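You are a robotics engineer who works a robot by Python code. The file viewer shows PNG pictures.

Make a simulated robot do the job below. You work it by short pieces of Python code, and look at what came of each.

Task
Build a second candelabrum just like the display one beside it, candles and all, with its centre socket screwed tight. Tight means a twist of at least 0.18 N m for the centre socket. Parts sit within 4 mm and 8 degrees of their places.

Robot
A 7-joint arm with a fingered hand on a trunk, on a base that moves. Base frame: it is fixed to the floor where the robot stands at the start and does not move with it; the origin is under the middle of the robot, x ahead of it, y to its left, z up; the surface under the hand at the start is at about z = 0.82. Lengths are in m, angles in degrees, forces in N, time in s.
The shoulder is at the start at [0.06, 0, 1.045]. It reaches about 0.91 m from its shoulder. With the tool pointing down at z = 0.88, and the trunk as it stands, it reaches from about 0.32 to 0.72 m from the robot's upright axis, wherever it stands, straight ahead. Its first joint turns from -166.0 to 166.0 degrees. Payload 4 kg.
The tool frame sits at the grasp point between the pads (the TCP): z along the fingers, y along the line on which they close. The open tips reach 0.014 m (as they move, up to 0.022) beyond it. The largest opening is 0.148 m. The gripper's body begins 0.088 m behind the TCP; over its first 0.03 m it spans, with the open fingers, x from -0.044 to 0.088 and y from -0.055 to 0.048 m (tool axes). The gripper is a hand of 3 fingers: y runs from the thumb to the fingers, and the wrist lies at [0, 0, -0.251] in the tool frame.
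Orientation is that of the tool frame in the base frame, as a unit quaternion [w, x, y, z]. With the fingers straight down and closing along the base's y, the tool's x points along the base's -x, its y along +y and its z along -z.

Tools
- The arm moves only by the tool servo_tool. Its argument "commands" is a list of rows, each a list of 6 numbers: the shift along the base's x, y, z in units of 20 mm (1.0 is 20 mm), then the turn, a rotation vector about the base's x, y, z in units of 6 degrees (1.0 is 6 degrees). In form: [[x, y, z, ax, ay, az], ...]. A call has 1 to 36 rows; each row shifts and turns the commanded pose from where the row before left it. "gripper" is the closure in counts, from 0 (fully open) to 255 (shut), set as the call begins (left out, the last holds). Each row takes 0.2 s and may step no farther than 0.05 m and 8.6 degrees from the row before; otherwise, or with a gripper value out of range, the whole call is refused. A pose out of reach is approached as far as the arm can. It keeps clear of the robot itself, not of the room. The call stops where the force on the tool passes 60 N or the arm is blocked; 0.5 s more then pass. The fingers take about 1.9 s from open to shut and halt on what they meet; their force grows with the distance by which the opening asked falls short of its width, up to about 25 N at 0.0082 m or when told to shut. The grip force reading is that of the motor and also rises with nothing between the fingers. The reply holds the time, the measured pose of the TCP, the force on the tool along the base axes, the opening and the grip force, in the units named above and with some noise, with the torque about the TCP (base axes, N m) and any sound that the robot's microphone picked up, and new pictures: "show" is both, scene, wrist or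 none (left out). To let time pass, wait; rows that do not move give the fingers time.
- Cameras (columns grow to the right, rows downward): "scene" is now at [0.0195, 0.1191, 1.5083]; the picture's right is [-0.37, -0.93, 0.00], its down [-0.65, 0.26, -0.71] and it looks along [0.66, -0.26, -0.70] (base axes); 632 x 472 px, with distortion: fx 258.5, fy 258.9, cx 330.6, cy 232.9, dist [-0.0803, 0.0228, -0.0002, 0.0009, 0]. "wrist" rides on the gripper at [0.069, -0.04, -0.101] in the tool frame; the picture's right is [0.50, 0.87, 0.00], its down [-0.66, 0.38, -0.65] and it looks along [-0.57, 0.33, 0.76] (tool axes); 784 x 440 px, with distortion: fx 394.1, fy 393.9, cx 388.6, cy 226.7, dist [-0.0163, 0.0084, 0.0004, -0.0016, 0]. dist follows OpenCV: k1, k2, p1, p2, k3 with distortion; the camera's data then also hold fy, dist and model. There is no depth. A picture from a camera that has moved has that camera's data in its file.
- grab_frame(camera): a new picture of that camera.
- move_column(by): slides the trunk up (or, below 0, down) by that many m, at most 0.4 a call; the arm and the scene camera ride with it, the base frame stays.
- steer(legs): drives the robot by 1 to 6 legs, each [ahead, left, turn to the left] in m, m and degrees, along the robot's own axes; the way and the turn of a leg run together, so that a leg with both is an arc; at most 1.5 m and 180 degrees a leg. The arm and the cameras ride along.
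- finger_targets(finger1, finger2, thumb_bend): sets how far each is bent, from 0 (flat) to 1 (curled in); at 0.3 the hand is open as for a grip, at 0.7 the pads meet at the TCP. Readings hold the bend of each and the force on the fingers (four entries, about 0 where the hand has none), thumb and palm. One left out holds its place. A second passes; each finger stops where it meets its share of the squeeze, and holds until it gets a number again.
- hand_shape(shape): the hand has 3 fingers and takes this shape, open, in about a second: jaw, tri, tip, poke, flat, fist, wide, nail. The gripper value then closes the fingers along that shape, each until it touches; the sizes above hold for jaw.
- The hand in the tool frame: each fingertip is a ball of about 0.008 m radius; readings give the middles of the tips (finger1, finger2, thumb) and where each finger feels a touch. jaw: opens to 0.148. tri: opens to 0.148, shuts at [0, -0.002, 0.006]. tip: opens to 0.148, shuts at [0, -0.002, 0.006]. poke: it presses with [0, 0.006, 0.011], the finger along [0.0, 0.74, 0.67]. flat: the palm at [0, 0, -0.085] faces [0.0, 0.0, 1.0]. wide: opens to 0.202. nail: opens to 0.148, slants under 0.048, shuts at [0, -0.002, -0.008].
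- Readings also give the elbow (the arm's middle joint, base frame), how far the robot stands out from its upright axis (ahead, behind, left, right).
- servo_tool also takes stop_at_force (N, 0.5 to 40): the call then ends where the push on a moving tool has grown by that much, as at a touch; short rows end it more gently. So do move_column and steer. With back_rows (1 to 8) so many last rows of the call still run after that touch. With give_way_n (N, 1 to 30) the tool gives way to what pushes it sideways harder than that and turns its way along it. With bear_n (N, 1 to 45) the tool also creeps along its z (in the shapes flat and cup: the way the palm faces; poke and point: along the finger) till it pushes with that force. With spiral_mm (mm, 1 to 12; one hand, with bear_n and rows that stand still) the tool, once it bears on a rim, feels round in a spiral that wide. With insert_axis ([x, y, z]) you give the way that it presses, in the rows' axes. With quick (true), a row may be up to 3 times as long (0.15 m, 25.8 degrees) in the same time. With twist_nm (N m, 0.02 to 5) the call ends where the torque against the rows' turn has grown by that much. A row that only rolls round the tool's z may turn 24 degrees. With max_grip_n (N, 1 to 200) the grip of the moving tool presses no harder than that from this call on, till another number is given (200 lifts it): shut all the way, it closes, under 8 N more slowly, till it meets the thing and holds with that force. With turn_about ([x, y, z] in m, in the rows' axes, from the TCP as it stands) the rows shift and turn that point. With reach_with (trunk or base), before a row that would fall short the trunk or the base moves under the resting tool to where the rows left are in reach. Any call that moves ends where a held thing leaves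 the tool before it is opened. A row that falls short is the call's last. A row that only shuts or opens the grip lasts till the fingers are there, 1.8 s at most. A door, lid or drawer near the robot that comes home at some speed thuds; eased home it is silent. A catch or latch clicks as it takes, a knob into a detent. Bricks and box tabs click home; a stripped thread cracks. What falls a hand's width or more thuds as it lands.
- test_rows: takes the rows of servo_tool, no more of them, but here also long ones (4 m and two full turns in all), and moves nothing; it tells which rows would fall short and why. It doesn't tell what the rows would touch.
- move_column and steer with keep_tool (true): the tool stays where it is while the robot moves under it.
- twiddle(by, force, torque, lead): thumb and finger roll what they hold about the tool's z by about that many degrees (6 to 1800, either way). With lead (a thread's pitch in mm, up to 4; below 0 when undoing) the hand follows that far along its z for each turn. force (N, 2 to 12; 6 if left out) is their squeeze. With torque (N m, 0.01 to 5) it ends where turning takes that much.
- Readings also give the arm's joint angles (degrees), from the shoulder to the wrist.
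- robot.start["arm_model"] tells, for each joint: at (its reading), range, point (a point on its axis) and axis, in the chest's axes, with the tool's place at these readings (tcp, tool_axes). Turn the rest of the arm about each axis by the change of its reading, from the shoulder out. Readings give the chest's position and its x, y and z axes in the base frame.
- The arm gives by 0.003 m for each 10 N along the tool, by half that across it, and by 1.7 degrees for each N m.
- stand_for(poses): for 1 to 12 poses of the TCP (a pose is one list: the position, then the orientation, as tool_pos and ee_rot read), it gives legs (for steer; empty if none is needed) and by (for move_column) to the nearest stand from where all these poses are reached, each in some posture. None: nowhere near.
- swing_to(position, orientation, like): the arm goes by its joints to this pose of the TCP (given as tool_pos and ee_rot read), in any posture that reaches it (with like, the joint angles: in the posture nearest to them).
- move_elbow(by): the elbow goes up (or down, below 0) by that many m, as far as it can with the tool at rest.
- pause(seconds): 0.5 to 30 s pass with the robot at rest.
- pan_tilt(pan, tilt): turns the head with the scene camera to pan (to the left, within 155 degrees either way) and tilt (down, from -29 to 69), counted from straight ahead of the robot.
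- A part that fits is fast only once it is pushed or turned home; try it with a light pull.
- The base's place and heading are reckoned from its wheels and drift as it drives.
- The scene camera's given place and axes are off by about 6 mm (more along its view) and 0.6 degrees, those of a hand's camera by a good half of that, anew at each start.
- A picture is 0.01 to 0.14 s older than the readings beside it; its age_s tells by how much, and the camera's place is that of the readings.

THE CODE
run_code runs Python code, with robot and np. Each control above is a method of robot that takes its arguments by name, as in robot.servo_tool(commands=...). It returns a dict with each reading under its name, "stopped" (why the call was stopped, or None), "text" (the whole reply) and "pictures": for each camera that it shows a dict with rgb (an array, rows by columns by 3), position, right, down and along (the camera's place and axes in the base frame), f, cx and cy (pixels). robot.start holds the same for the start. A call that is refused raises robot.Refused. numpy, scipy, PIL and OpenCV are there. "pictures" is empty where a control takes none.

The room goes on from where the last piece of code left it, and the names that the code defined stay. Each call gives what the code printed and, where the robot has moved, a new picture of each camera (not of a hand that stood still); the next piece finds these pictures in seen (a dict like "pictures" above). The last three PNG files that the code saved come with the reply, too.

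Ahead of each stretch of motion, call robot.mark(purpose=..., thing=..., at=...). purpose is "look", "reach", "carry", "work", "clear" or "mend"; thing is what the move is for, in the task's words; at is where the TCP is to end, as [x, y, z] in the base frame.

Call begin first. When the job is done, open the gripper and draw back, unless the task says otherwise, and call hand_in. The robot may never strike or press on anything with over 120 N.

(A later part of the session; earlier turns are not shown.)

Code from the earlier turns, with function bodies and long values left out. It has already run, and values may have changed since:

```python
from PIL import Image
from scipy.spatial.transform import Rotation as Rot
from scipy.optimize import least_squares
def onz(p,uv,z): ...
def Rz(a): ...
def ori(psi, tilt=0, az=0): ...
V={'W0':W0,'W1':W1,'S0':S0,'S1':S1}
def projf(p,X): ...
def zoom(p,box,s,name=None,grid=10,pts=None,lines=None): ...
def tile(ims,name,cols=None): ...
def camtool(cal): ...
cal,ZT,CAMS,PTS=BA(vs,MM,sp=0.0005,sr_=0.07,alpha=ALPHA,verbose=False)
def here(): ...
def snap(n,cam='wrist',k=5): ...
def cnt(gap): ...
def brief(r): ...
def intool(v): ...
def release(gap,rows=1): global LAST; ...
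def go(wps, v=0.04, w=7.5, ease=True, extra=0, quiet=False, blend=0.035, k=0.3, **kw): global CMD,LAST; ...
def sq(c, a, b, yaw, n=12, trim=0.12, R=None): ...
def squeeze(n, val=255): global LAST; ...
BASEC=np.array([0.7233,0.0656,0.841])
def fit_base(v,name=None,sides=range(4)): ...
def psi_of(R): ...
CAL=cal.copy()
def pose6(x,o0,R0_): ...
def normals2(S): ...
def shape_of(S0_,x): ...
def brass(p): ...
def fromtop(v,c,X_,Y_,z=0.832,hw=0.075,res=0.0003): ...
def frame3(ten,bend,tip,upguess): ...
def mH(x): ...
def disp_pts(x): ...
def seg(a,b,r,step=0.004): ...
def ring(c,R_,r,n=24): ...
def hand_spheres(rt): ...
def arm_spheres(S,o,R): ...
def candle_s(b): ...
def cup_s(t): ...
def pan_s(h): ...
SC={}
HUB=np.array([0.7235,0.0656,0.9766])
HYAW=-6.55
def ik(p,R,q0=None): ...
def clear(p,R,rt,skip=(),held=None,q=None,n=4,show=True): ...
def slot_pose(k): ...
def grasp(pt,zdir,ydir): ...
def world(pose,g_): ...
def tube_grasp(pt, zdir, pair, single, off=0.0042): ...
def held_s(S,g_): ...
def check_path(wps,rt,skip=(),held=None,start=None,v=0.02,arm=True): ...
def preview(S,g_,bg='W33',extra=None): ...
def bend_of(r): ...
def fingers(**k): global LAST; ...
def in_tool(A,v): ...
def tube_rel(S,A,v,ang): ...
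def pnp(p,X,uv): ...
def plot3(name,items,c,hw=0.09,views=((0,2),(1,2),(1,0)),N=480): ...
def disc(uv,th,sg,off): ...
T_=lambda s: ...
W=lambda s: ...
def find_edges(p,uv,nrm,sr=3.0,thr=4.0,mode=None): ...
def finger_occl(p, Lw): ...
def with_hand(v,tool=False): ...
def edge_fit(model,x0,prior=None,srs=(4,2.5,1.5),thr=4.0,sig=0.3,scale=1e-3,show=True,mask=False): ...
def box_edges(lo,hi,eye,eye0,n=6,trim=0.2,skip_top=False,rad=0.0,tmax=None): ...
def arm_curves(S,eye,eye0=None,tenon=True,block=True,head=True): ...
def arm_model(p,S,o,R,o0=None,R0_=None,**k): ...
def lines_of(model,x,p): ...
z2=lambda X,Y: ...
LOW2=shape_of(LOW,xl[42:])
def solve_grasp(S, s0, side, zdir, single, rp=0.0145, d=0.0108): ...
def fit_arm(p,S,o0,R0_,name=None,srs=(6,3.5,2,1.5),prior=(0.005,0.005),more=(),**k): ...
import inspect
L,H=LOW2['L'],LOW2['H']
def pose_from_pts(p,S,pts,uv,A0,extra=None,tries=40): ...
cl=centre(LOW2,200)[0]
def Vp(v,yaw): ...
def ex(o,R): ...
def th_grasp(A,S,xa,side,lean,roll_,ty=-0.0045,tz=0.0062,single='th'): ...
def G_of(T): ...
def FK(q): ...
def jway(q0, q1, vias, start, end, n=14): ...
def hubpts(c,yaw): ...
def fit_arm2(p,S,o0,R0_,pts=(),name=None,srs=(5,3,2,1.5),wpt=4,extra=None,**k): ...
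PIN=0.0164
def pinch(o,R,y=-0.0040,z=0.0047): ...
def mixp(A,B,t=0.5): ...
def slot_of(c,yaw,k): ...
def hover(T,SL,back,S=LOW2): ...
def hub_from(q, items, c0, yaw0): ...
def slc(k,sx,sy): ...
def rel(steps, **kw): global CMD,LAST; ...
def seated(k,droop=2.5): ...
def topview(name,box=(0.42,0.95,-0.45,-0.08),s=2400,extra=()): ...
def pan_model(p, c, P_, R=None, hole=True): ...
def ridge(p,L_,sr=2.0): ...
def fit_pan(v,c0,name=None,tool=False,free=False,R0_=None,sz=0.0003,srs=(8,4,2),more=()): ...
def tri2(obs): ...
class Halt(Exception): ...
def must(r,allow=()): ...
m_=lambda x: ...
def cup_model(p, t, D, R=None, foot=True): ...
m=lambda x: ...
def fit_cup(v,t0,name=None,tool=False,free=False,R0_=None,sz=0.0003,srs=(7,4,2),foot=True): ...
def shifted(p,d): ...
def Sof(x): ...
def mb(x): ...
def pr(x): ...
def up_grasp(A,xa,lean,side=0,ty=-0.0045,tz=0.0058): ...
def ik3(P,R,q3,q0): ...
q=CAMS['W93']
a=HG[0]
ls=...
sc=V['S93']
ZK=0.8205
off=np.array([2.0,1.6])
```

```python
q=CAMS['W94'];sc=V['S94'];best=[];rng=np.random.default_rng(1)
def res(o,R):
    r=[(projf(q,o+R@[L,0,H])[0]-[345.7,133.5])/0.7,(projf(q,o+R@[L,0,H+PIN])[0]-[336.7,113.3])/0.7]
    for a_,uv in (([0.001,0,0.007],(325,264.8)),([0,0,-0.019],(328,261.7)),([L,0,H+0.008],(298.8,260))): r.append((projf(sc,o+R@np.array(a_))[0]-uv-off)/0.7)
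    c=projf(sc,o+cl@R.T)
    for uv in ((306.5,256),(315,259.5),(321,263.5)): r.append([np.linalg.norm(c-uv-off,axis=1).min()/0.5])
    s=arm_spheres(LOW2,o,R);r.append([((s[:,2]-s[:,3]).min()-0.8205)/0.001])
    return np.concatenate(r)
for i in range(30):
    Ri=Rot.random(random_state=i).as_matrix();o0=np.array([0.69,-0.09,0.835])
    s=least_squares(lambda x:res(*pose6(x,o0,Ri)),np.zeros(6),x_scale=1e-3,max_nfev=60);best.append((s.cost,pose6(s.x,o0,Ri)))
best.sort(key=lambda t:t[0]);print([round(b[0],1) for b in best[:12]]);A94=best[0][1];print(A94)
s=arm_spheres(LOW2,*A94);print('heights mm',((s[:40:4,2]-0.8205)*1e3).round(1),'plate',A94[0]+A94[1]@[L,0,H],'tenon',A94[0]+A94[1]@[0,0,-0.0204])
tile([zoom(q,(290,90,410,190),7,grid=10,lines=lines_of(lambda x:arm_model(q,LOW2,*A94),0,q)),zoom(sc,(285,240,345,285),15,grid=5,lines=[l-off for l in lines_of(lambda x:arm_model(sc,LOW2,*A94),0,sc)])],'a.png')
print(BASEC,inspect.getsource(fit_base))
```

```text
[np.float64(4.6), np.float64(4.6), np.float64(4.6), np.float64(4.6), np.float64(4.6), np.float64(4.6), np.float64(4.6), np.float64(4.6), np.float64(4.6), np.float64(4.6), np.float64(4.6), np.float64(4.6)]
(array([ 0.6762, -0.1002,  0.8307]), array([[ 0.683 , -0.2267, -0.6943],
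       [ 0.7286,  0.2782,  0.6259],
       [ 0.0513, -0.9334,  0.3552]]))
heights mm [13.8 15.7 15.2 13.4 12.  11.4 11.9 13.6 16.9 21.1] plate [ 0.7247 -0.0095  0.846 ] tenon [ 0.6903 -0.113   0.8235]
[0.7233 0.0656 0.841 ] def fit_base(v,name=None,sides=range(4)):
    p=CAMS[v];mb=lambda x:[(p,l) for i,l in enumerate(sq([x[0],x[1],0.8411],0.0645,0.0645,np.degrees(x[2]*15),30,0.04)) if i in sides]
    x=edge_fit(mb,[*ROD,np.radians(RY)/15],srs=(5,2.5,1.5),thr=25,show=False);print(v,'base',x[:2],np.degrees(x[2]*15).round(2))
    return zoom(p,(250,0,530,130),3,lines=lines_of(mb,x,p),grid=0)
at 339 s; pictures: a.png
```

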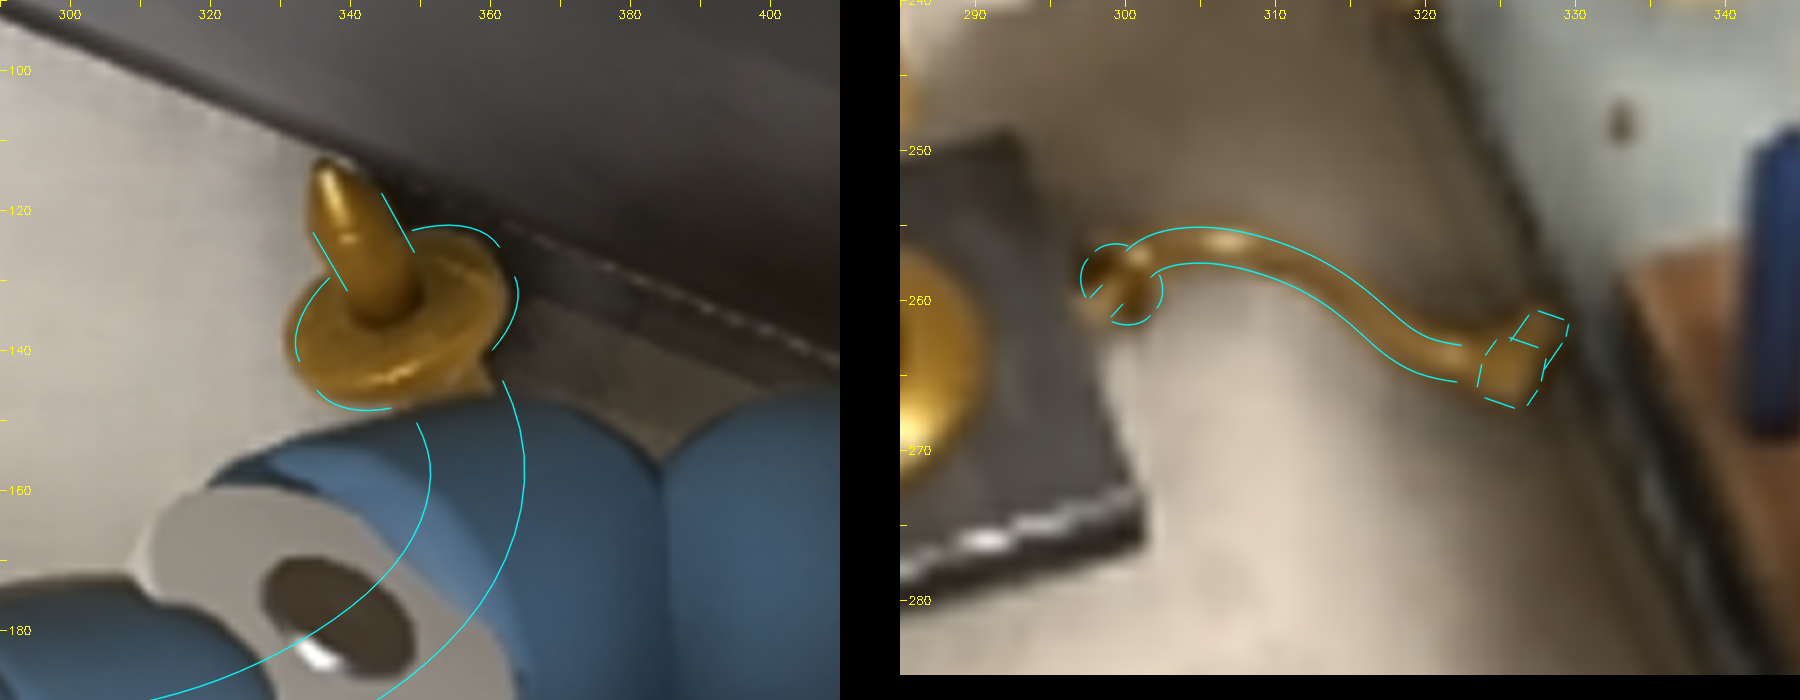

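```python
for v in ('W64','W66','W68','W90','W91','W92'): print(v,(np.array(V[v]['tips'])*1e3).round(1).tolist())
SC['low2']=arm_spheres(LOW2,*A94)
SC['base']=np.concatenate([np.c_[l,np.full(len(l),0.002)] for z in (0.839,0.832,0.825) for l in sq([0.7233,0.0656,z],0.0625,0.0625,-3,45,0.0)])
for xa in (0.046,0.049):
  for ro in (0,6,-6):
    P,R=th_grasp(A94,LOW2,xa,-1,0,ro,ty=-0.006);print(xa,ro,R[:,2].round(2),round(psi_of(R)),end='');clear(P,R,0.0225,n=7)
P,R=th_grasp(A94,LOW2,0.048,-1,0,0,ty=-0.004);G=(A94[1].T@(P-A94[0]),A94[1].T@R);pi_,Ri=world(slot_pose(3),G);print(pi_,Ri)
q1,e=ik(pi_,Ri,[0,45,0,130,0,-80,-70]);clear(pi_,Ri,np.array([0.009,0.009,0.015]),skip=('low2',),q=q1,n=6);print(e,ik(P,R,[6,60,0,70,0,60,-119]))
T=(-G[1].T@G[0],G[1].T);print('tenon px',projf(camtool(CAL),T[0]+T[1]@[0,0,-0.0204]),hover(T,slot_pose(3),0.006)[2])
```

```text
W64 [[6.0, 6.5, 3.4], [-7.2, 6.0, 2.8], [-0.1, -13.8, 6.1]]
W66 [[3.5, 5.4, 3.0], [-7.2, 6.0, 2.8], [-0.1, -13.8, 6.1]]
W68 [[5.4, 5.2, 2.8], [-5.5, 5.5, 3.6], [-0.1, -13.8, 6.1]]
W90 [[4.8, 5.5, 3.6], [-5.8, 5.1, 3.3], [0.3, -14.6, 6.2]]
W91 [[5.7, 3.0, 5.3], [-6.1, 3.7, 4.8], [0.5, -16.1, 5.5]]
W92 [[5.9, 2.9, 5.6], [-6.1, 3.3, 5.1], [0.5, -16.1, 5.5]]
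0.046 0 [-0.12 -0.04 -0.99] 20   reach 0.593  f2/low2 -3.2 f2tip/low2 0.2 f2tip/floor 1.7 thtip/low2 2.7 f1tip/low2 3.4 thtip/floor 4.2 f2/floor 5.3
0.046 6 [-0.15  0.06 -0.99] 20   reach 0.604  f2/low2 -1.1 f2tip/low2 0.0 thtip/floor 2.5 thtip/low2 2.7 f1tip/low2 3.3 f2tip/floor 3.5 f1/low2 5.7
0.046 -6 [-0.08 -0.14 -0.99] 20   reach 0.582  f2/low2 -5.4 f2tip/floor -0.1 f2tip/low2 0.5 thtip/low2 2.7 f2/floor 3.2 f1tip/low2 3.4 f1tip/floor 4.9
0.049 0 [-0.1  -0.04 -0.99] 22   reach 0.592  f2/low2 -4.9 f2tip/low2 -0.3 f2tip/floor 1.6 f1tip/low2 2.5 thtip/low2 2.7 thtip/floor 3.7 f1/low2 4.4
0.049 6 [-0.14  0.05 -0.99] 22   reach 0.604  f2/low2 -2.1 f2tip/low2 -0.5 thtip/floor 2.0 f1tip/low2 2.4 thtip/low2 2.7 f2tip/floor 3.3 f1/low2 4.4
0.049 -6 [-0.06 -0.14 -0.99] 22   reach 0.580  f2/low2 -7.5 f2tip/floor -0.2 f2tip/low2 -0.0 f1tip/low2 2.5 thtip/low2 2.7 f2/floor 3.1 f1tip/floor 4.2
[ 0.7109 -0.0051  0.9818] [[ 0.1013  0.2898  0.9517]
 [ 0.882  -0.4688  0.0489]
 [ 0.4603  0.8344 -0.303 ]]
   reach 0.336 q [  6  41   4 132  -6 -65  27] th/hub 22.4 thtip/hub 26.8 f1/hub 29.0 f1tip/hub 30.0 th/stem 35.8 thtip/stem 37.3
2.5670095487210993e-05 (array([   4.7388,   63.1613,   -0.3238,   66.0498,   -3.2008,   56.9091, -114.1872]), np.float64(2.6243795713807607e-06))
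tenon px [[326.3235  21.8199]] [ 0.8861 -0.1878 -0.4237]
at 339 s; pictures: none, as the robot has not moved
```

```python
pg,Rg=th_grasp(A94,LOW2,0.045,-1,0,4,ty=-0.005);pre=pg+[0,-0.002,0.05]
P0,R0c=here();CMD=None;print(psi_of(R0c),psi_of(Rg))
wps=[(np.array([0.715,-0.035,0.985]),mixp((P0,R0c),(pre,Rg),0.3)[1]),(np.array([0.708,-0.058,0.94]),mixp((P0,R0c),(pre,Rg),0.9)[1]),(pre,Rg)]
check_path(wps,0.0205,v=0.005)
check_path([(pg,Rg)],0.0205,start=(pre,Rg),arm=False,v=0.003)
```

```text
-97.5 19.1
   path rows 35 max reach 0.611 f1/hub 19.9@0 f1tip/hub 20.2@0 f1/socket 31.9@0 f2/low2 33.2@34 f2tip/low2 33.9@34 thtip/hub 35.8@0 q6 max 75 q7 -115..-16
   path rows 17 max reach 0.601 f2/low2 -1.4@16 f2tip/low2 -0.8@16 f1tip/low2 1.5@16 thtip/low2 1.7@16 f2tip/floor 3.1@16 thtip/floor 3.3@16
at 339 s; pictures: none, as the robot has not moved
```

```python
robot.mark(purpose='mend',thing='low arm',at=[float(x) for x in pg])
r=must(go(wps,v=0.03,w=8,gripper=cnt(0.025),max_grip_n=9))
snap('W95')
A95=fit_arm2(with_hand('W95'),LOW2,*A94,name='a.png',srs=(12,8,5,3,2));print(A95)
s=arm_spheres(LOW2,*A95);print('heights mm',((s[:40:4,2]-0.8205)*1e3).round(1),'plate',A95[0]+A95[1]@[L,0,H],'tenon',A95[0]+A95[1]@[0,0,-0.0204])
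```

```text
t 343.0 stop None F [0.5, 0.8, -0.6] T [0.02, -0.04, -0.01] gap 0.0256 grip 0.2 ff [0.0, 0.0, 0.0, 0.1] q [22, 63, 31, 63, -29, 69, -100] ch 1.1455
   at [ 0.7063 -0.0641  0.8908] err mm [ 1.3 -0.3  0.7] deg [0.02 0.06 0.19]
  arm fit: shift mm [-3.87  0.81 -2.8 ] turn [-3.22  2.37 -3.52] med px 0.23 pts []
(array([ 0.6723, -0.0994,  0.8279]), array([[ 0.7272, -0.2496, -0.6394],
       [ 0.6862,  0.2403,  0.6866],
       [-0.0177, -0.9381,  0.346 ]]))
heights mm [10.3 11.4 10.2  7.7  5.5  4.2  3.8  4.7  7.4 11.3] plate [ 0.7268 -0.0112  0.836 ] tenon [ 0.6853 -0.1134  0.8209]
at 343 s; pictures: scene, wrist, a.png
```

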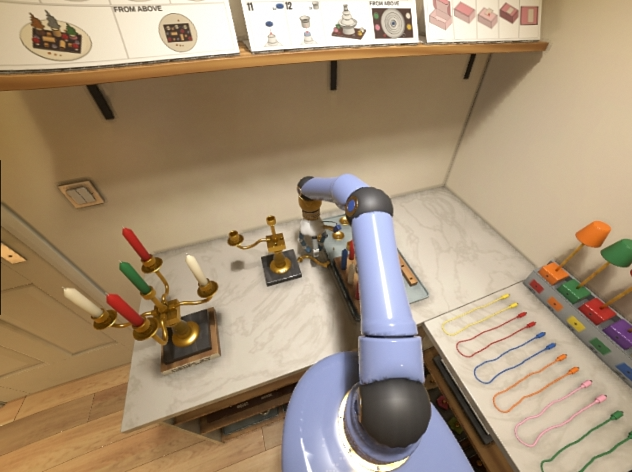

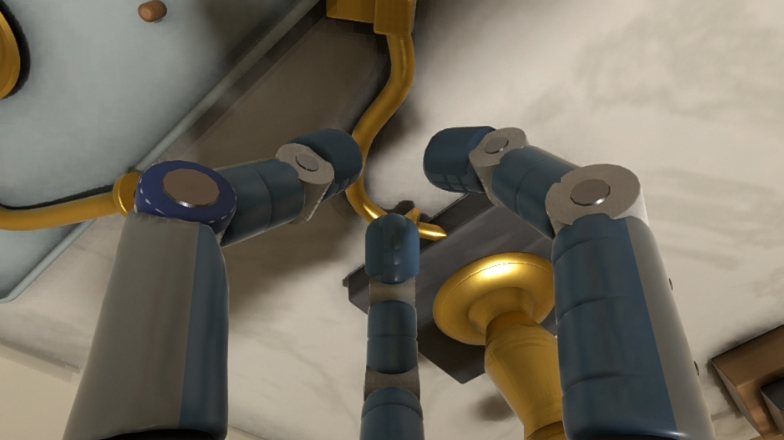

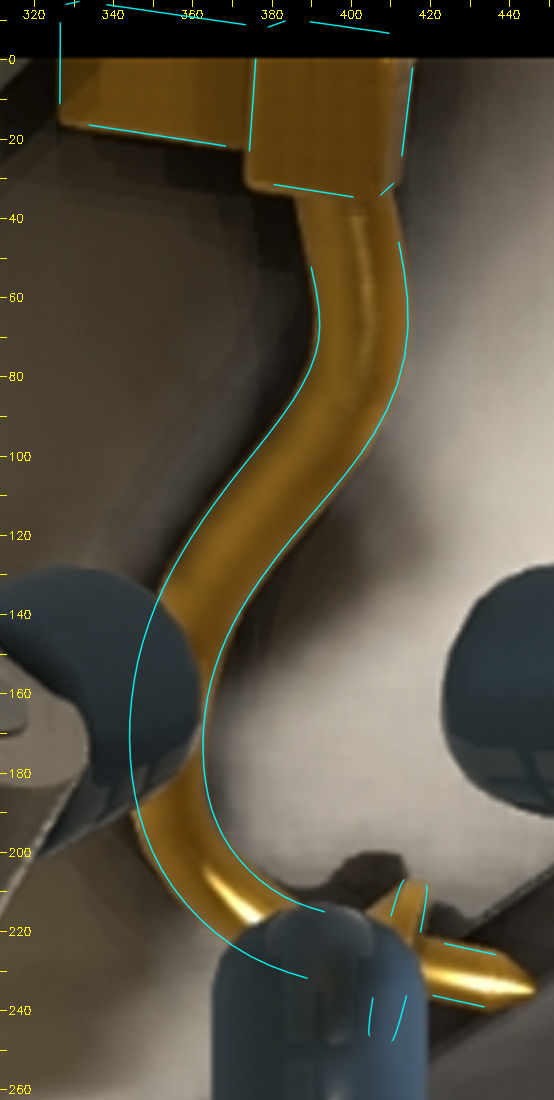

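```python
def rest(o,R,z=0.8205):
    c=o+cl@R.T;tc=o+np.array([[sx*0.0048,sy*0.00275,-0.0204] for sx in (-1,1) for sy in (-1,1)])@R.T
    return np.array([c[:,2].min()-0.0046-z,tc[:,2].min()-z])/0.0001
A95=fit_arm2(with_hand('W95'),LOW2,*A95,pts=[([L,0,H+PIN],np.array([446,235]))],extra=rest,srs=(4,3,2));print(A95);SC['low2']=arm_spheres(LOW2,*A95)
c=A95[0]+cl@A95[1].T
print([(xa,round((c[np.argmin(abs(cl[:160,0]-xa)),2]-0.8205)*1e3,1)) for xa in (0.03,0.04,0.045,0.05,0.055,0.06)])
print('plate px W94',projf(CAMS['W94'],A95[0]+A95[1]@[L,0,H]),projf(CAMS['W94'],A95[0]+A95[1]@[L,0,H+PIN]))
for xa in (0.047,0.05):
  for le in (0,4,8):
    P,R=th_grasp(A95,LOW2,xa,-1,le,0,ty=-0.009);print(xa,le,R[:,2].round(2),round(psi_of(R)),end='');clear(P,R,np.array([0.0125,0.0125,0.026]),n=8)
  for le in (-4,-8):
    P,R=th_grasp(A95,LOW2,xa,-1,le,0,ty=-0.009);print(xa,le,R[:,2].round(2),round(psi_of(R)),end='');clear(P,R,np.array([0.0125,0.0125,0.026]),n=8)
```

```text
arm fit: shift mm [ 0.01 -0.5   2.28] turn [-0.78  0.75  0.19] med px 0.26 pts [-0.7 -0.2  0.2 -0.2]
(array([ 0.6723, -0.0999,  0.8302]), array([[ 0.7246, -0.2626, -0.6372],
       [ 0.6882,  0.2267,  0.6892],
       [-0.0366, -0.9379,  0.345 ]]))
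[(0.03, np.float64(12.2)), (0.04, np.float64(9.8)), (0.045, np.float64(8.5)), (0.05, np.float64(7.4)), (0.055, np.float64(6.5)), (0.06, np.float64(5.7))]
plate px W94 [[347.0853 134.334 ]] [[338.1149 114.2021]]
0.047 0 [-0.19 -0.06 -0.98] 17   reach 0.609  f2tip/floor -2.7 thtip/floor -0.6 f2/floor 0.4 f2tip/low2 0.9 f1tip/low2 1.3 f2/low2 1.4 f1tip/floor 1.5 thtip/low2 3.2
0.047 4 [-0.12 -0.04 -0.99] 17   reach 0.592  f2tip/floor -2.0 thtip/floor -0.6 f1tip/floor 0.7 f2tip/low2 1.0 f1tip/low2 1.3 f2/floor 1.6 f2/low2 1.9 f1/low2 2.9
0.047 8 [-0.05 -0.02 -1.  ] 17   reach 0.576  f2tip/floor -1.2 thtip/floor -0.6 f1tip/floor -0.0 f2tip/low2 1.0 f1tip/low2 1.3 f2/low2 2.5 f1/low2 2.6 f2/floor 2.7
0.047 -4 [-0.25 -0.08 -0.96] 17   reach 0.626  f2tip/floor -3.5 f2/floor -0.7 thtip/floor -0.6 f2/low2 0.9 f2tip/low2 1.0 f1tip/low2 1.3 f1tip/floor 2.2 thtip/low2 3.2
0.047 -8 [-0.32 -0.09 -0.94] 17   reach 0.642  f2tip/floor -4.2 f2/floor -1.9 f2/low2 -1.0 thtip/floor -0.6 f2tip/low2 1.0 f1tip/low2 1.3 f1tip/floor 2.9 thtip/low2 3.2
0.05 0 [-0.17 -0.06 -0.98] 19   reach 0.608  f2tip/floor -3.3 thtip/floor -1.3 f2/floor -0.0 f1tip/floor 0.7 f2tip/low2 0.7 f2/low2 0.9 f1tip/low2 1.1 f1/low2 2.7
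0.05 4 [-0.11 -0.04 -0.99] 19   reach 0.591  f2tip/floor -2.5 thtip/floor -1.3 f1tip/floor -0.1 f2tip/low2 0.7 f2/floor 1.1 f1tip/low2 1.1 f2/low2 1.5 f1/low2 2.3
0.05 8 [-0.04 -0.01 -1.  ] 19   reach 0.575  f2tip/floor -1.8 thtip/floor -1.3 f1tip/floor -0.8 f2tip/low2 0.8 f1tip/low2 1.2 f1/low2 2.0 f2/low2 2.0 f2/floor 2.2
0.05 -4 [-0.24 -0.08 -0.97] 19   reach 0.624  f2tip/floor -4.0 thtip/floor -1.3 f2/floor -1.2 f2/low2 -1.0 f2tip/low2 0.8 f1tip/low2 1.1 f1tip/floor 1.4 f1/low2 3.1
0.05 -8 [-0.3  -0.1  -0.95] 19   reach 0.641  f2tip/floor -4.7 f2/low2 -3.0 f2/floor -2.3 thtip/floor -1.3 f2tip/low2 0.9 f1tip/low2 1.2 f1tip/floor 2.1 thtip/low2 3.1
at 343 s; pictures: none, as the robot has not moved
```

```python
pg,Rg=th_grasp(A95,LOW2,0.048,-1,4.5,0,ty=-0.0098,tz=0.006)
res_=clear(pg,Rg,np.array([0.0125,0.0125,0.0265]),show=False);print([(a_,b_,round(d*1e3,1)) for d,a_,b_ in res_ if b_ not in('floor','low2')][:4])
fingers(finger1=0.676,finger2=0.676,thumb_bend=0.597)
r=go([(pg-0.022*Rg[:,2],Rg),(pg,Rg)],v=0.02,stop_at_force=2.5,blend=0.008);print(r.get('touch'))
snap('W96')
A96=fit_arm2(with_hand('W96'),LOW2,*A95,name='a.png',extra=rest,srs=(6,3,2));print(A96);tube_rel(LOW2,A96,'W96',-90);print(r['fingertips'])
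```

```text
[('cam', 'blue2', np.float64(19.8)), ('th', 'rim', np.float64(20.1)), ('f2', 'base', np.float64(22.7)), ('thtip', 'rim', np.float64(25.7))]
t 343.8 stop None F [-0.4, -0.4, 0.8] T [0.03, -0.01, -0.02] gap 0.0222 grip 0.0 ff [0.1, 0.0, 0.1, 0.1] q [22, 63, 31, 63, -29, 69, -100] ch 1.1455
   >> mean force: [-0.27, -0.04, -0.1]
   tips r [13.3 13.8 28. ] z [0.0057, 0.0065, 0.0065] [0.67, 0.67, 0.59]
t 346.9 stop stopped in row 4: the force on the tool changed by as much as was asked; the commanded pose now lies on the row's line, as far along as the tool got F [-1.1, 0.1, -0.1] T [0.0, -0.04, 0.02] gap 0.0223 grip 0.2 ff [0.1, 0.1, 0.1, 0.0] q [19, 66, 27, 67, -32, 60, -94] ch 1.1455
   >> stopped in row 4: the force on the tool changed by as much as was asked; the commanded pose now lies on the row's line, as far along as the tool got
   at [ 0.7044 -0.057   0.8359] err mm [-0.5  0.3  1.4] deg [-0.18 -0.11  0.38]
None
  arm fit: shift mm [-0.99 -0.02  0.04] turn [ 0.17  0.28 -0.13] med px 0.30 pts [-0.1 -0.4]
(array([ 0.6713, -0.0999,  0.8303]), array([[ 0.7259, -0.2666, -0.634 ],
       [ 0.6867,  0.2301,  0.6895],
       [-0.038 , -0.9359,  0.3501]]))
   tube at [  9.  -13.5   8.4]
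   tube at [10.3 -0.1  7.7]
   tube at [ 9.3 13.7  6.3]
[[0.0117, 0.0064, 0.0057], [-0.012, 0.0068, 0.0065], [-0.0008, -0.028, 0.0065]]
at 347 s; pictures: scene, wrist, a.png
```

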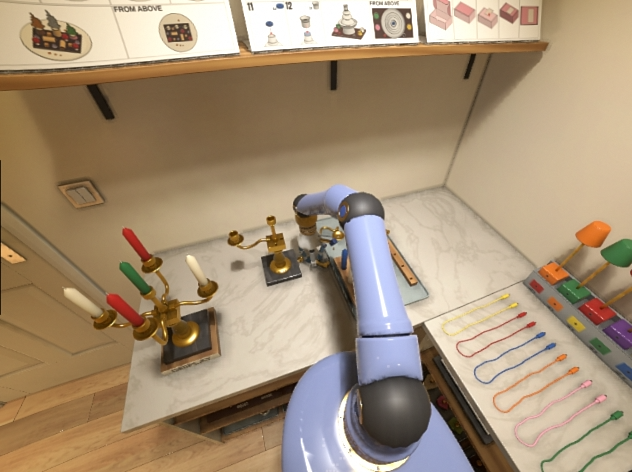

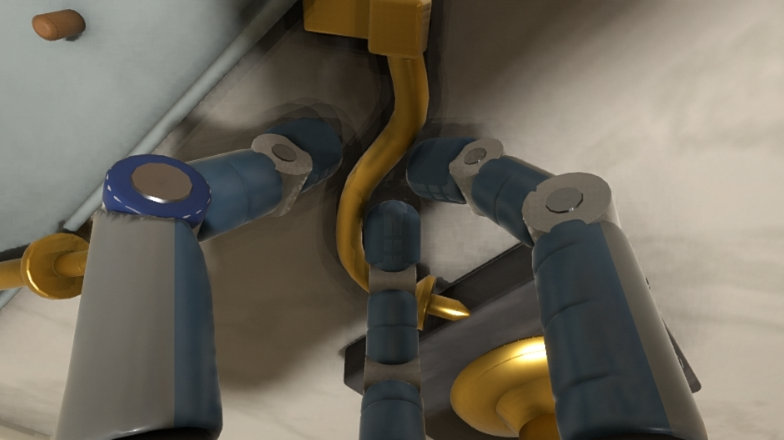

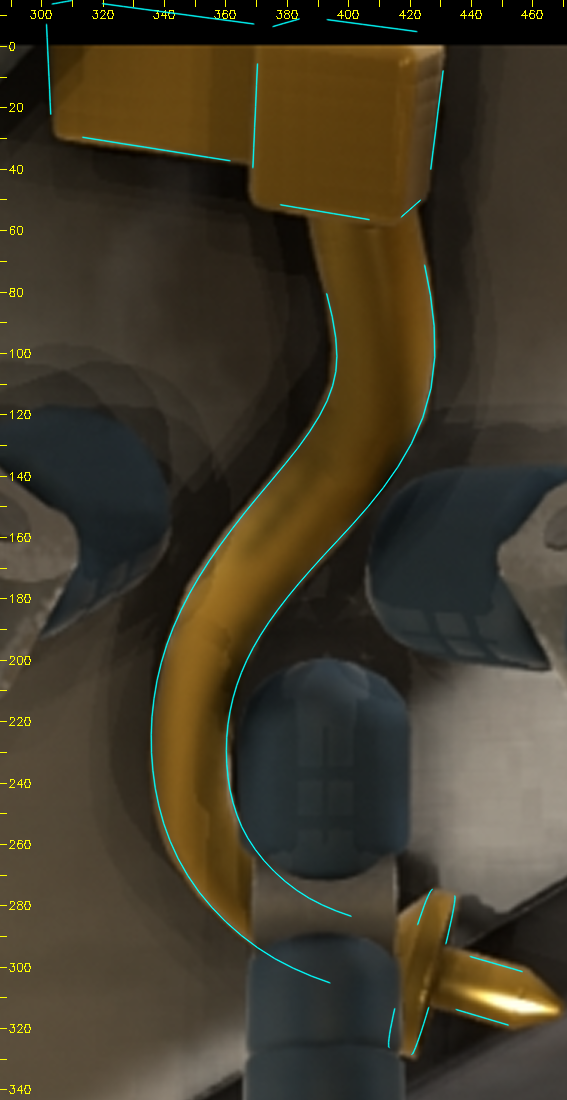

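```python
r=rel([(0.0024*Rg[:,2]-0.0015*Rg[:,1],2)]);print(r.get('touch'))
r=squeeze(9);print(r.get('touch'))
snap('W97')
A97=fit_arm2(with_hand('W97'),LOW2,*A96,name='a.png',srs=(14,9,5,3,2));print(A97);tube_rel(LOW2,A97,'W97',-90)
```

```text
t 347.4 stop None F [0.6, 1.4, 2.3] T [0.01, -0.06, 0.05] gap 0.0223 grip 1.5 ff [0.0, 2.7, 0.0, 0.0] q [19, 66, 27, 67, -32, 60, -94] ch 1.1456
   >> touch: [-, [-0.0118, 0.0015, 0.0148], -]
   at [ 0.706  -0.0573  0.8365] moved mm [ 1.7 -0.4  0.6] asked [ 0.2 -1.5 -2.4]
[None, [-0.0118, 0.0015, 0.0148], None]
t 349.0 stop None F [0.3, 1.5, 2.0] T [0.02, 0.01, 0.0] gap 0.0103 grip 8.6 ff [0.0, 0.0, 7.7, 0.0] q [19, 66, 27, 67, -32, 60, -94] ch 1.1455
   >> mean force: [0.84, 1.11, 2.77]
   >> touch: [-, -, [0.0004, -0.0127, 0.0057]]
   tips [[0.0062, 0.0023, 0.0056], [-0.0048, 0.0038, 0.0052], [0.0005, -0.0176, 0.0054]]
[None, None, [0.0004, -0.0127, 0.0057]]
  arm fit: shift mm [ 0.8   0.9  -0.69] turn [ 0.74 -0.95 -0.07] med px 0.22 pts []
(array([ 0.6721, -0.099 ,  0.8296]), array([[ 0.7272, -0.2508, -0.6389],
       [ 0.6862,  0.2426,  0.6858],
       [-0.017 , -0.9371,  0.3485]]))
   tube at [  7.7 -13.6   8. ]
   tube at [ 9.  -0.1  7.6]
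   tube at [ 8.1 13.6  6.4]
at 349 s; pictures: scene, wrist, a.png
```

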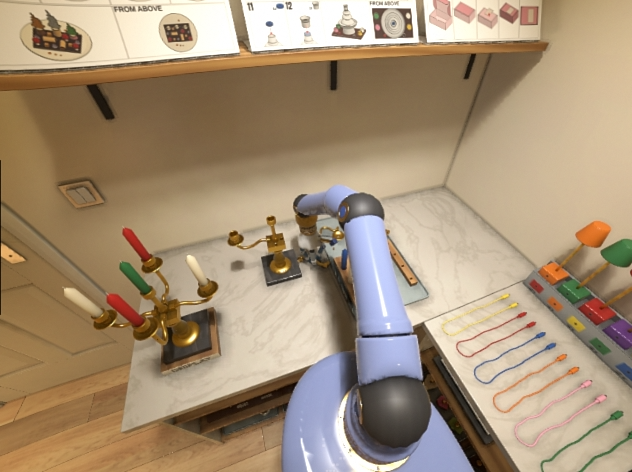

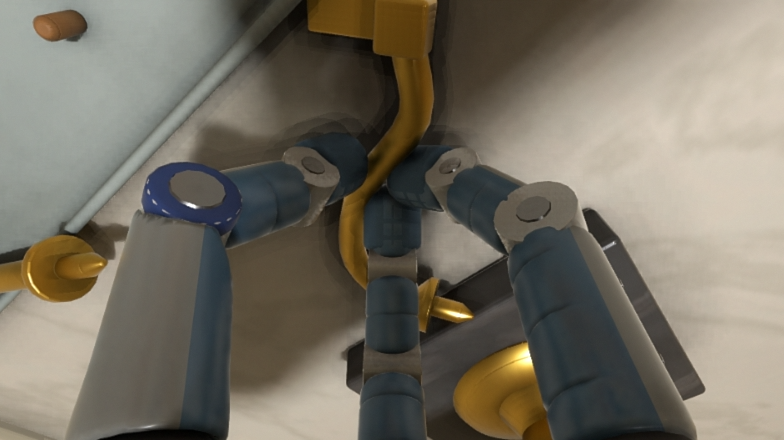

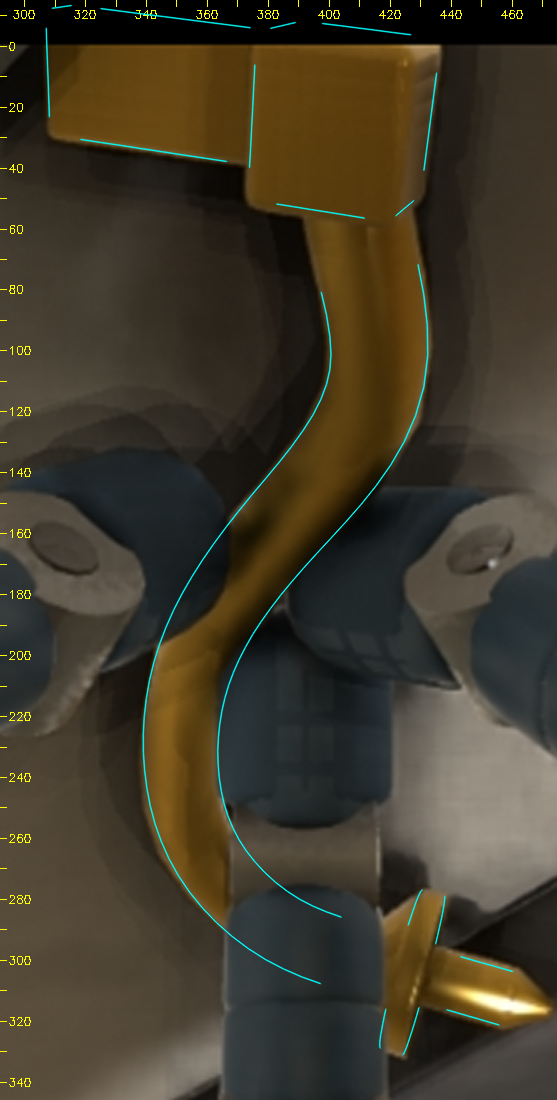

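```python
A97=fit_arm2(with_hand('W97'),LOW2,*A97,extra=rest,srs=(3,2));SC['low2']=arm_spheres(LOW2,*A97)
pg2,Rg2=th_grasp(A97,LOW2,0.0415,-1,6,0,ty=-0.0088,tz=0.0058);print(pg2,Rg2[:,2],here()[0],CMD[0]);clear(pg2,Rg2,np.array([0.0115,0.0115,0.023]),n=8)
fingers(finger1=0.682,finger2=0.682,thumb_bend=0.618)
tgt=pg2.copy();tgt[2]=min(pg2[2],0.8352)
r=go([(tgt,Rg2)],v=0.004,w=1.5);print(r.get('touch'))
snap('W98')
A98=fit_arm2(with_hand('W98'),LOW2,*A97,extra=rest,srs=(8,5,3,2));tube_rel(LOW2,A98,'W98',-90);print(r['fingertips'])
```

```text
arm fit: shift mm [-0.04 -0.12  0.98] turn [0.12 1.63 0.04] med px 0.30 pts [ 0.7 -0.5]
[ 0.6984 -0.0595  0.8361] [-0.1139 -0.0284 -0.9931] [ 0.7059 -0.0572  0.836 ] [ 0.705  -0.0587  0.8334]
   reach 0.585  f2tip/floor -0.5 thtip/low2 0.5 thtip/floor 0.7 f2tip/low2 0.8 f1tip/low2 1.0 f1tip/floor 1.8 f2/low2 2.6 f1/low2 2.9
t 350.3 stop None F [0.6, 0.0, 2.2] T [0.02, 0.0, 0.01] gap 0.0168 grip 1.4 ff [0.1, 2.6, 0.0, 0.0] q [19, 66, 27, 67, -32, 60, -94] ch 1.1459
   >> mean force: [-0.39, 0.18, 1.47]
   >> touch: [-, [-0.0111, 0.0015, 0.0152], -]
   tips r [11.7 11.3 24.6] z [0.006, 0.0061, 0.0041] [0.68, 0.68, 0.61]
t 351.6 stop None F [0.0, 0.0, -0.6] T [0.04, 0.0, 0.03] gap 0.0168 grip 0.1 ff [0.1, 0.0, 0.0, 0.1] q [20, 65, 27, 69, -31, 59, -91] ch 1.1458
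   at [ 0.6979 -0.0591  0.8362] err mm [-0.6  0.3  1. ] deg [ 0.15 -0.05 -0.22]
None
  arm fit: shift mm [-1.22  0.38 -2.2 ] turn [-3.9  -4.88 -1.58] med px 0.49 pts [ 0.  -0.9]
   tube at [  9.6 -13.4   8.1]
   tube at [9.7 0.1 7.7]
   tube at [ 9.2 13.7  7.2]
[[0.0102, 0.0057, 0.006], [-0.0088, 0.0066, 0.0052], [-0.0006, -0.0246, 0.0041]]
at 352 s; pictures: scene, wrist
```

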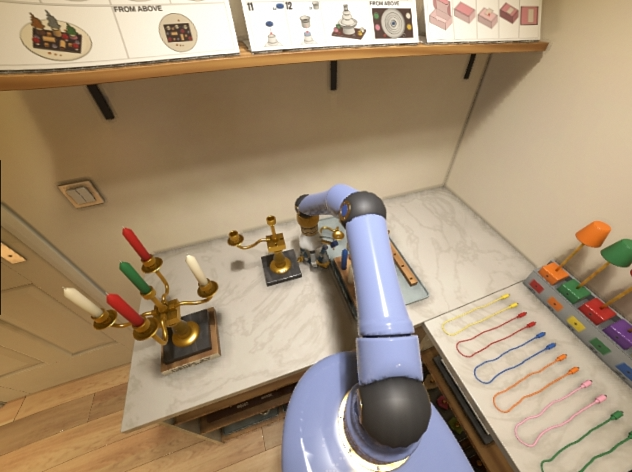

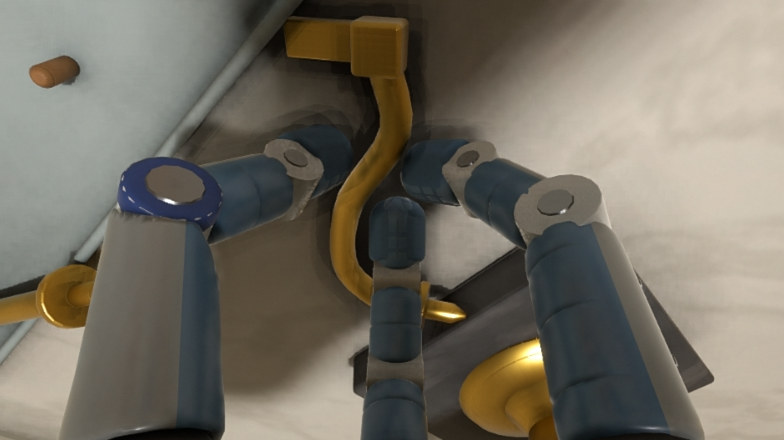

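```python
A98=fit_arm2(with_hand('W98'),LOW2,*A97,pts=[([L,0,H+PIN],np.array([466,316.5]))],wpt=2,extra=rest,srs=(5,3,2),name='a.png');print(A98,A97);tube_rel(LOW2,A98,'W98',-90);tube_rel(LOW2,A97,'W98',-90);tube_rel(LOW2,A95,'W98',-90)
```

```text
arm fit: shift mm [-1.56  0.06 -2.08] turn [-3.55 -4.67 -1.56] med px 0.39 pts [-2.3 -1.3  1.  -1.7]
(array([ 0.6705, -0.0991,  0.8285]), array([[ 0.7466, -0.1944, -0.6362],
       [ 0.665 ,  0.1923,  0.7217],
       [-0.018 , -0.9619,  0.2728]])) (array([ 0.6721, -0.0991,  0.8305]), array([[ 0.726 , -0.2775, -0.6292],
       [ 0.6867,  0.2444,  0.6846],
       [-0.0362, -0.9291,  0.368 ]]))
   tube at [  9.8 -13.3   8. ]
   tube at [9.9 0.2 7.6]
   tube at [ 9.4 13.3  7.1]
   tube at [  8.7 -13.5   7.1]
   tube at [ 9.4 -0.1  5.8]
   tube at [ 9.5 13.4  4.4]
   tube at [  9.4 -13.6   7.3]
   tube at [10.1 -0.1  6.2]
   tube at [10.2 13.3  5. ]
at 352 s; pictures: a.png
```

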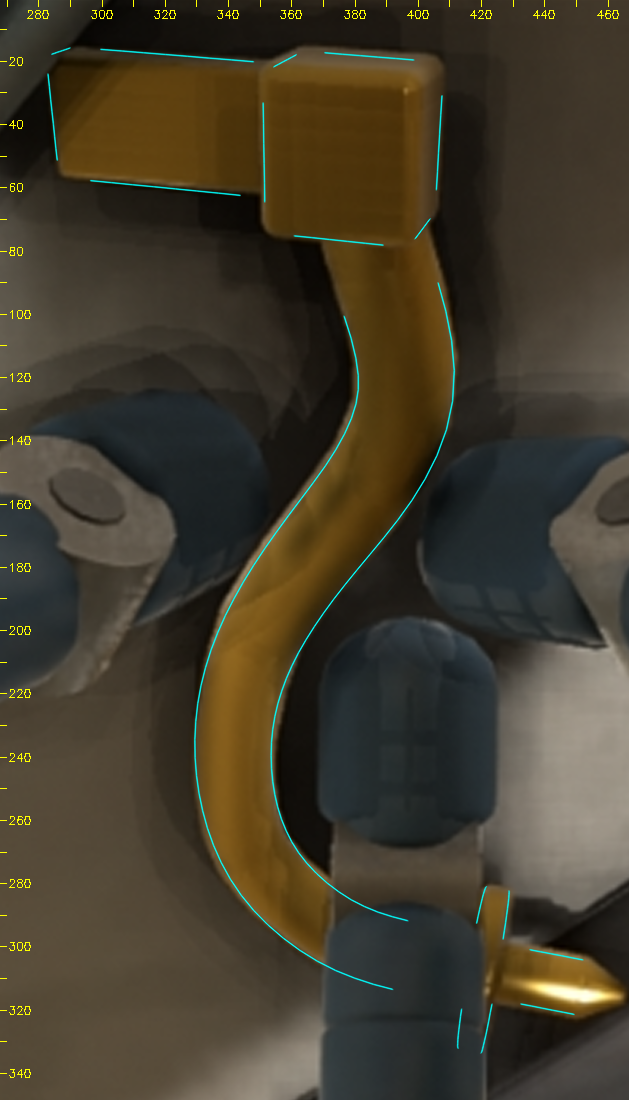

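```python
LOW2['tx']=0.0048
r=squeeze(12);print(r.get('touch'))
snap('W99')
A99=fit_arm2(with_hand('W99'),LOW2,*A97,extra=lambda o,R:np.r_[rest(o,R)*0.3,((o+R@[L,0,H+PIN])[2]-0.8422)/0.0003],srs=(12,8,5,3,2));tube_rel(LOW2,A99,'W99',-90)
robot.mark(purpose='carry',thing='low arm',at=[0.712,0.002,0.985])
r=must(go([(CMD[0]+[0,-0.001,0.03],Rg2)],v=0.008));print(r['fingertips'],r.get('touch'))
snap('W100')
T99=in_tool(A99,'W99');T100=fit_arm2(with_hand('W100',True),LOW2,*T99,srs=(12,8,5,3,2),name='a.png');print(T99,T100)
```

```text
t 352.7 stop None F [0.1, -1.4, 0.3] T [-0.02, 0.02, -0.02] gap 0.0111 grip 12.0 ff [0.0, 0.1, 9.2, 0.0] q [20, 65, 27, 69, -31, 59, -91] ch 1.1458
   >> mean force: [0.04, -0.85, 0.34]
   >> touch: [-, -, [-0.0002, -0.0132, 0.0069]]
   tips [[0.005, 0.0024, 0.0051], [-0.0047, 0.0021, 0.0058], [0.0005, -0.0191, 0.0059]]
[None, None, [-0.0002, -0.0132, 0.0069]]
  arm fit: shift mm [-2.31  0.67 -3.19] turn [-3.1  -5.48 -2.02] med px 0.31 pts [ 0.2 -1.  -2.5]
   tube at [  9.1 -13.3   8.4]
   tube at [9.2 0.2 8.2]
   tube at [ 8.6 13.3  7.9]
t 353.9 stop stopped in row 4: the held thing left the tool; the commanded pose is now the measured one F [0.9, 0.6, -0.2] T [-0.01, 0.0, 0.01] gap 0.0018 grip 0.0 ff [0.1, 0.0, 0.1, 0.1] q [20, 63, 27, 69, -31, 60, -91] ch 1.1458
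   >> stopped in row 4: the held thing left the tool; the commanded pose is now the measured one
   at [ 0.6989 -0.0589  0.85  ] err mm [  0.6   1.5 -15.5] deg [ 0.17 -0.06 -0.17]
Traceback (most recent call last):
  File "code188", line 7, in <module>
    r=must(go([(CMD[0]+[0,-0.001,0.03],Rg2)],v=0.008));print(r['fingertips'],r.get('touch'))
  File "code143", line 4, in must
    if r['stopped'] and not any(a in r['stopped'] for a in allow): raise Halt(r['stopped'])
                                                                   ^^^^^^^^^^^^^^^^^^^^^^^^
Halt: stopped in row 4: the held thing left the tool; the commanded pose is now the measured one
at 354 s; pictures: scene, wrist
```

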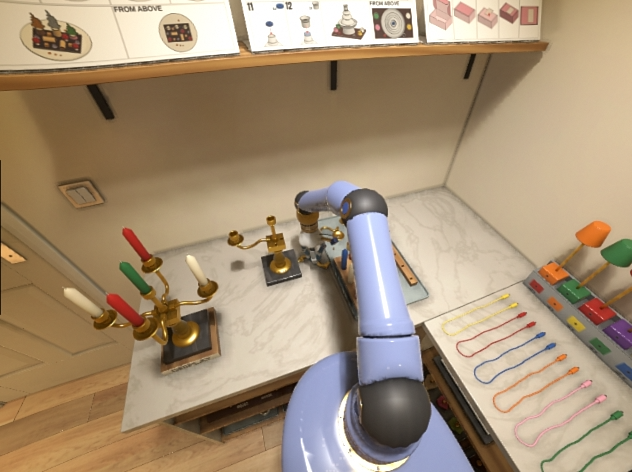

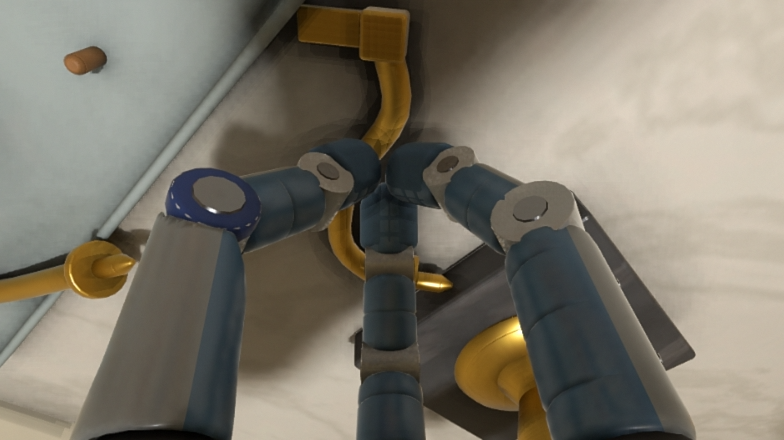

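```python
CMD=None;P0,R0c=here()
Rn=ori(psi_of(R0c));pn=np.array([0.704,-0.058,0.885])
clear(pn,Rn,0.082,n=5)
robot.mark(purpose='mend',thing='low arm',at=[0.704,-0.058,0.83])
r=must(go([(pn,Rn)],v=0.02,gripper=cnt(0.03)))
LAST=robot.hand_shape(shape='nail');brief(LAST);print(LAST['fingertips'])
r=release(0.021);print(r['fingertips'],r['bend'],r['shape']);print(r['text'])
snap('W101')
```

```text
reach 0.560  f2tip/base 29.1 cam/blue2 32.0 f2/base 33.3 f2tip/low2 36.4 thtip/peg 38.0
t 355.0 stop None F [-0.4, 1.2, 0.4] T [0.02, 0.04, 0.03] gap 0.03 grip 0.0 ff [0.0, 0.0, 0.0, 0.0] q [23, 56, 29, 77, -30, 53, -90] ch 1.1458
   at [ 0.7039 -0.0592  0.8865] err mm [-0.1 -1.2  1.5] deg [-0.23 -0.09  0.09]
t 355.9 stop None F [0.6, 0.3, 0.5] T [0.0, -0.02, 0.02] gap 0.1413 grip 0.1 ff [0.0, 0.1, 0.0, 0.1] q [23, 56, 29, 77, -30, 53, -90] ch 1.1458
[[0.0697, 0.0397, 0.0064], [-0.0689, 0.04, 0.0071], [-0.0002, -0.0807, 0.0074]]
released: gap 0.0214 F [-1.0, -0.4, -0.1]
[[0.0155, 0.0091, -0.0081], [-0.0156, 0.0089, -0.0083], [-0.0003, -0.0191, -0.0081]] [0.7, 0.7, 0.57] nail
time_s: 359.0
tool_pos: [0.7052, -0.0585, 0.885]
ee_rot: [-0.001, -0.122, 0.992, -0.001]
force: [-1.0, -0.4, -0.1]
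mean force: [0.14, 0.15, -0.11]
wrist_torque: [-0.01, -0.02, 0.02]
finger_gap: 0.0214
grip_force: 0.0
shape: nail
bend: [0.7, 0.7, 0.57]
finger forces: [0.0, 0.0, 0.0, 0.0, 0.0, 0.0]
fingertips: [[0.0155, 0.0091, -0.0081], [-0.0156, 0.0089, -0.0083], [-0.0003, -0.0191, -0.0081]]
joint angles: [23.5, 56.8, 29.3, 77.5, -30.8, 53.6, -90.9]
elbow: [0.4265, -0.1019, 1.3039]
joints allow a turn about the tool's z of: [310.0, -90.0]
trunk travel left (down, up): [-0.581, 0.009]
robot x, y, heading: [0.0827, 0.0024, -0.3]
stands out: [0.675, 0.323, 0.312, 0.261]
chest position: [0.087, -0.0004, 1.1458]
chest axes: [[1.0, 0.0007, -0.0001], [-0.0007, 1.0, 0.0], [0.0001, 0.0, 1.0]]
head pan, tilt: [-21.8, 44.7]
at 359 s; pictures: scene, wrist
```

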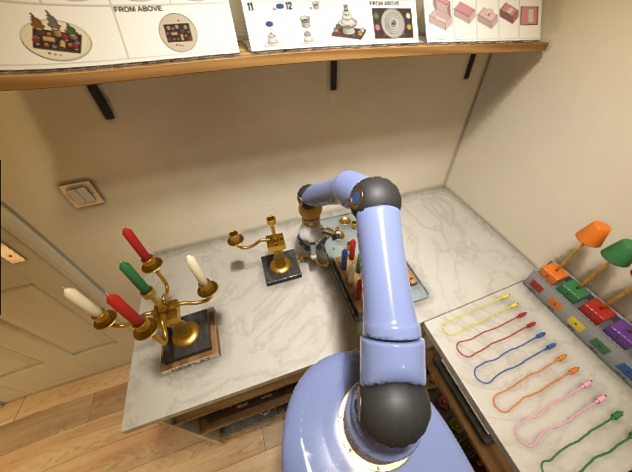

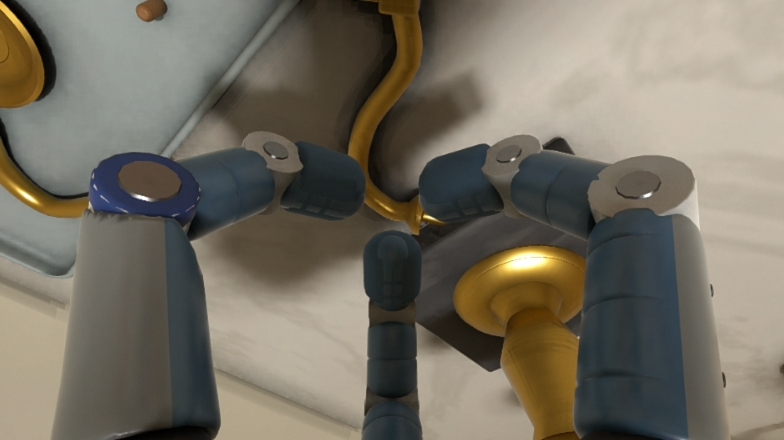

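```python
pt=intool('W101');tp=np.array(V['W101']['tips'])
def sph(p,c,r):
    d=c-p['position'];d/=np.linalg.norm(d);u=np.cross(d,[0,0,1.]);u/=np.linalg.norm(u);w=np.cross(d,u);a_=np.linspace(0,2*np.pi,40);return projf(p,c+r*(np.cos(a_)[:,None]*u+np.sin(a_)[:,None]*w))
zoom(pt,(230,110,560,330),5,'a.png',grid=10,lines=[sph(pt,t,0.008) for t in tp])
pt2=intool('W95');zoom(pt2,(230,110,560,330),5,'b.png',grid=10,lines=[sph(pt2,t,0.008) for t in np.array(V['W95']['tips'])]);pass
```

```text
at 359 s; pictures: a.png, b.png
```

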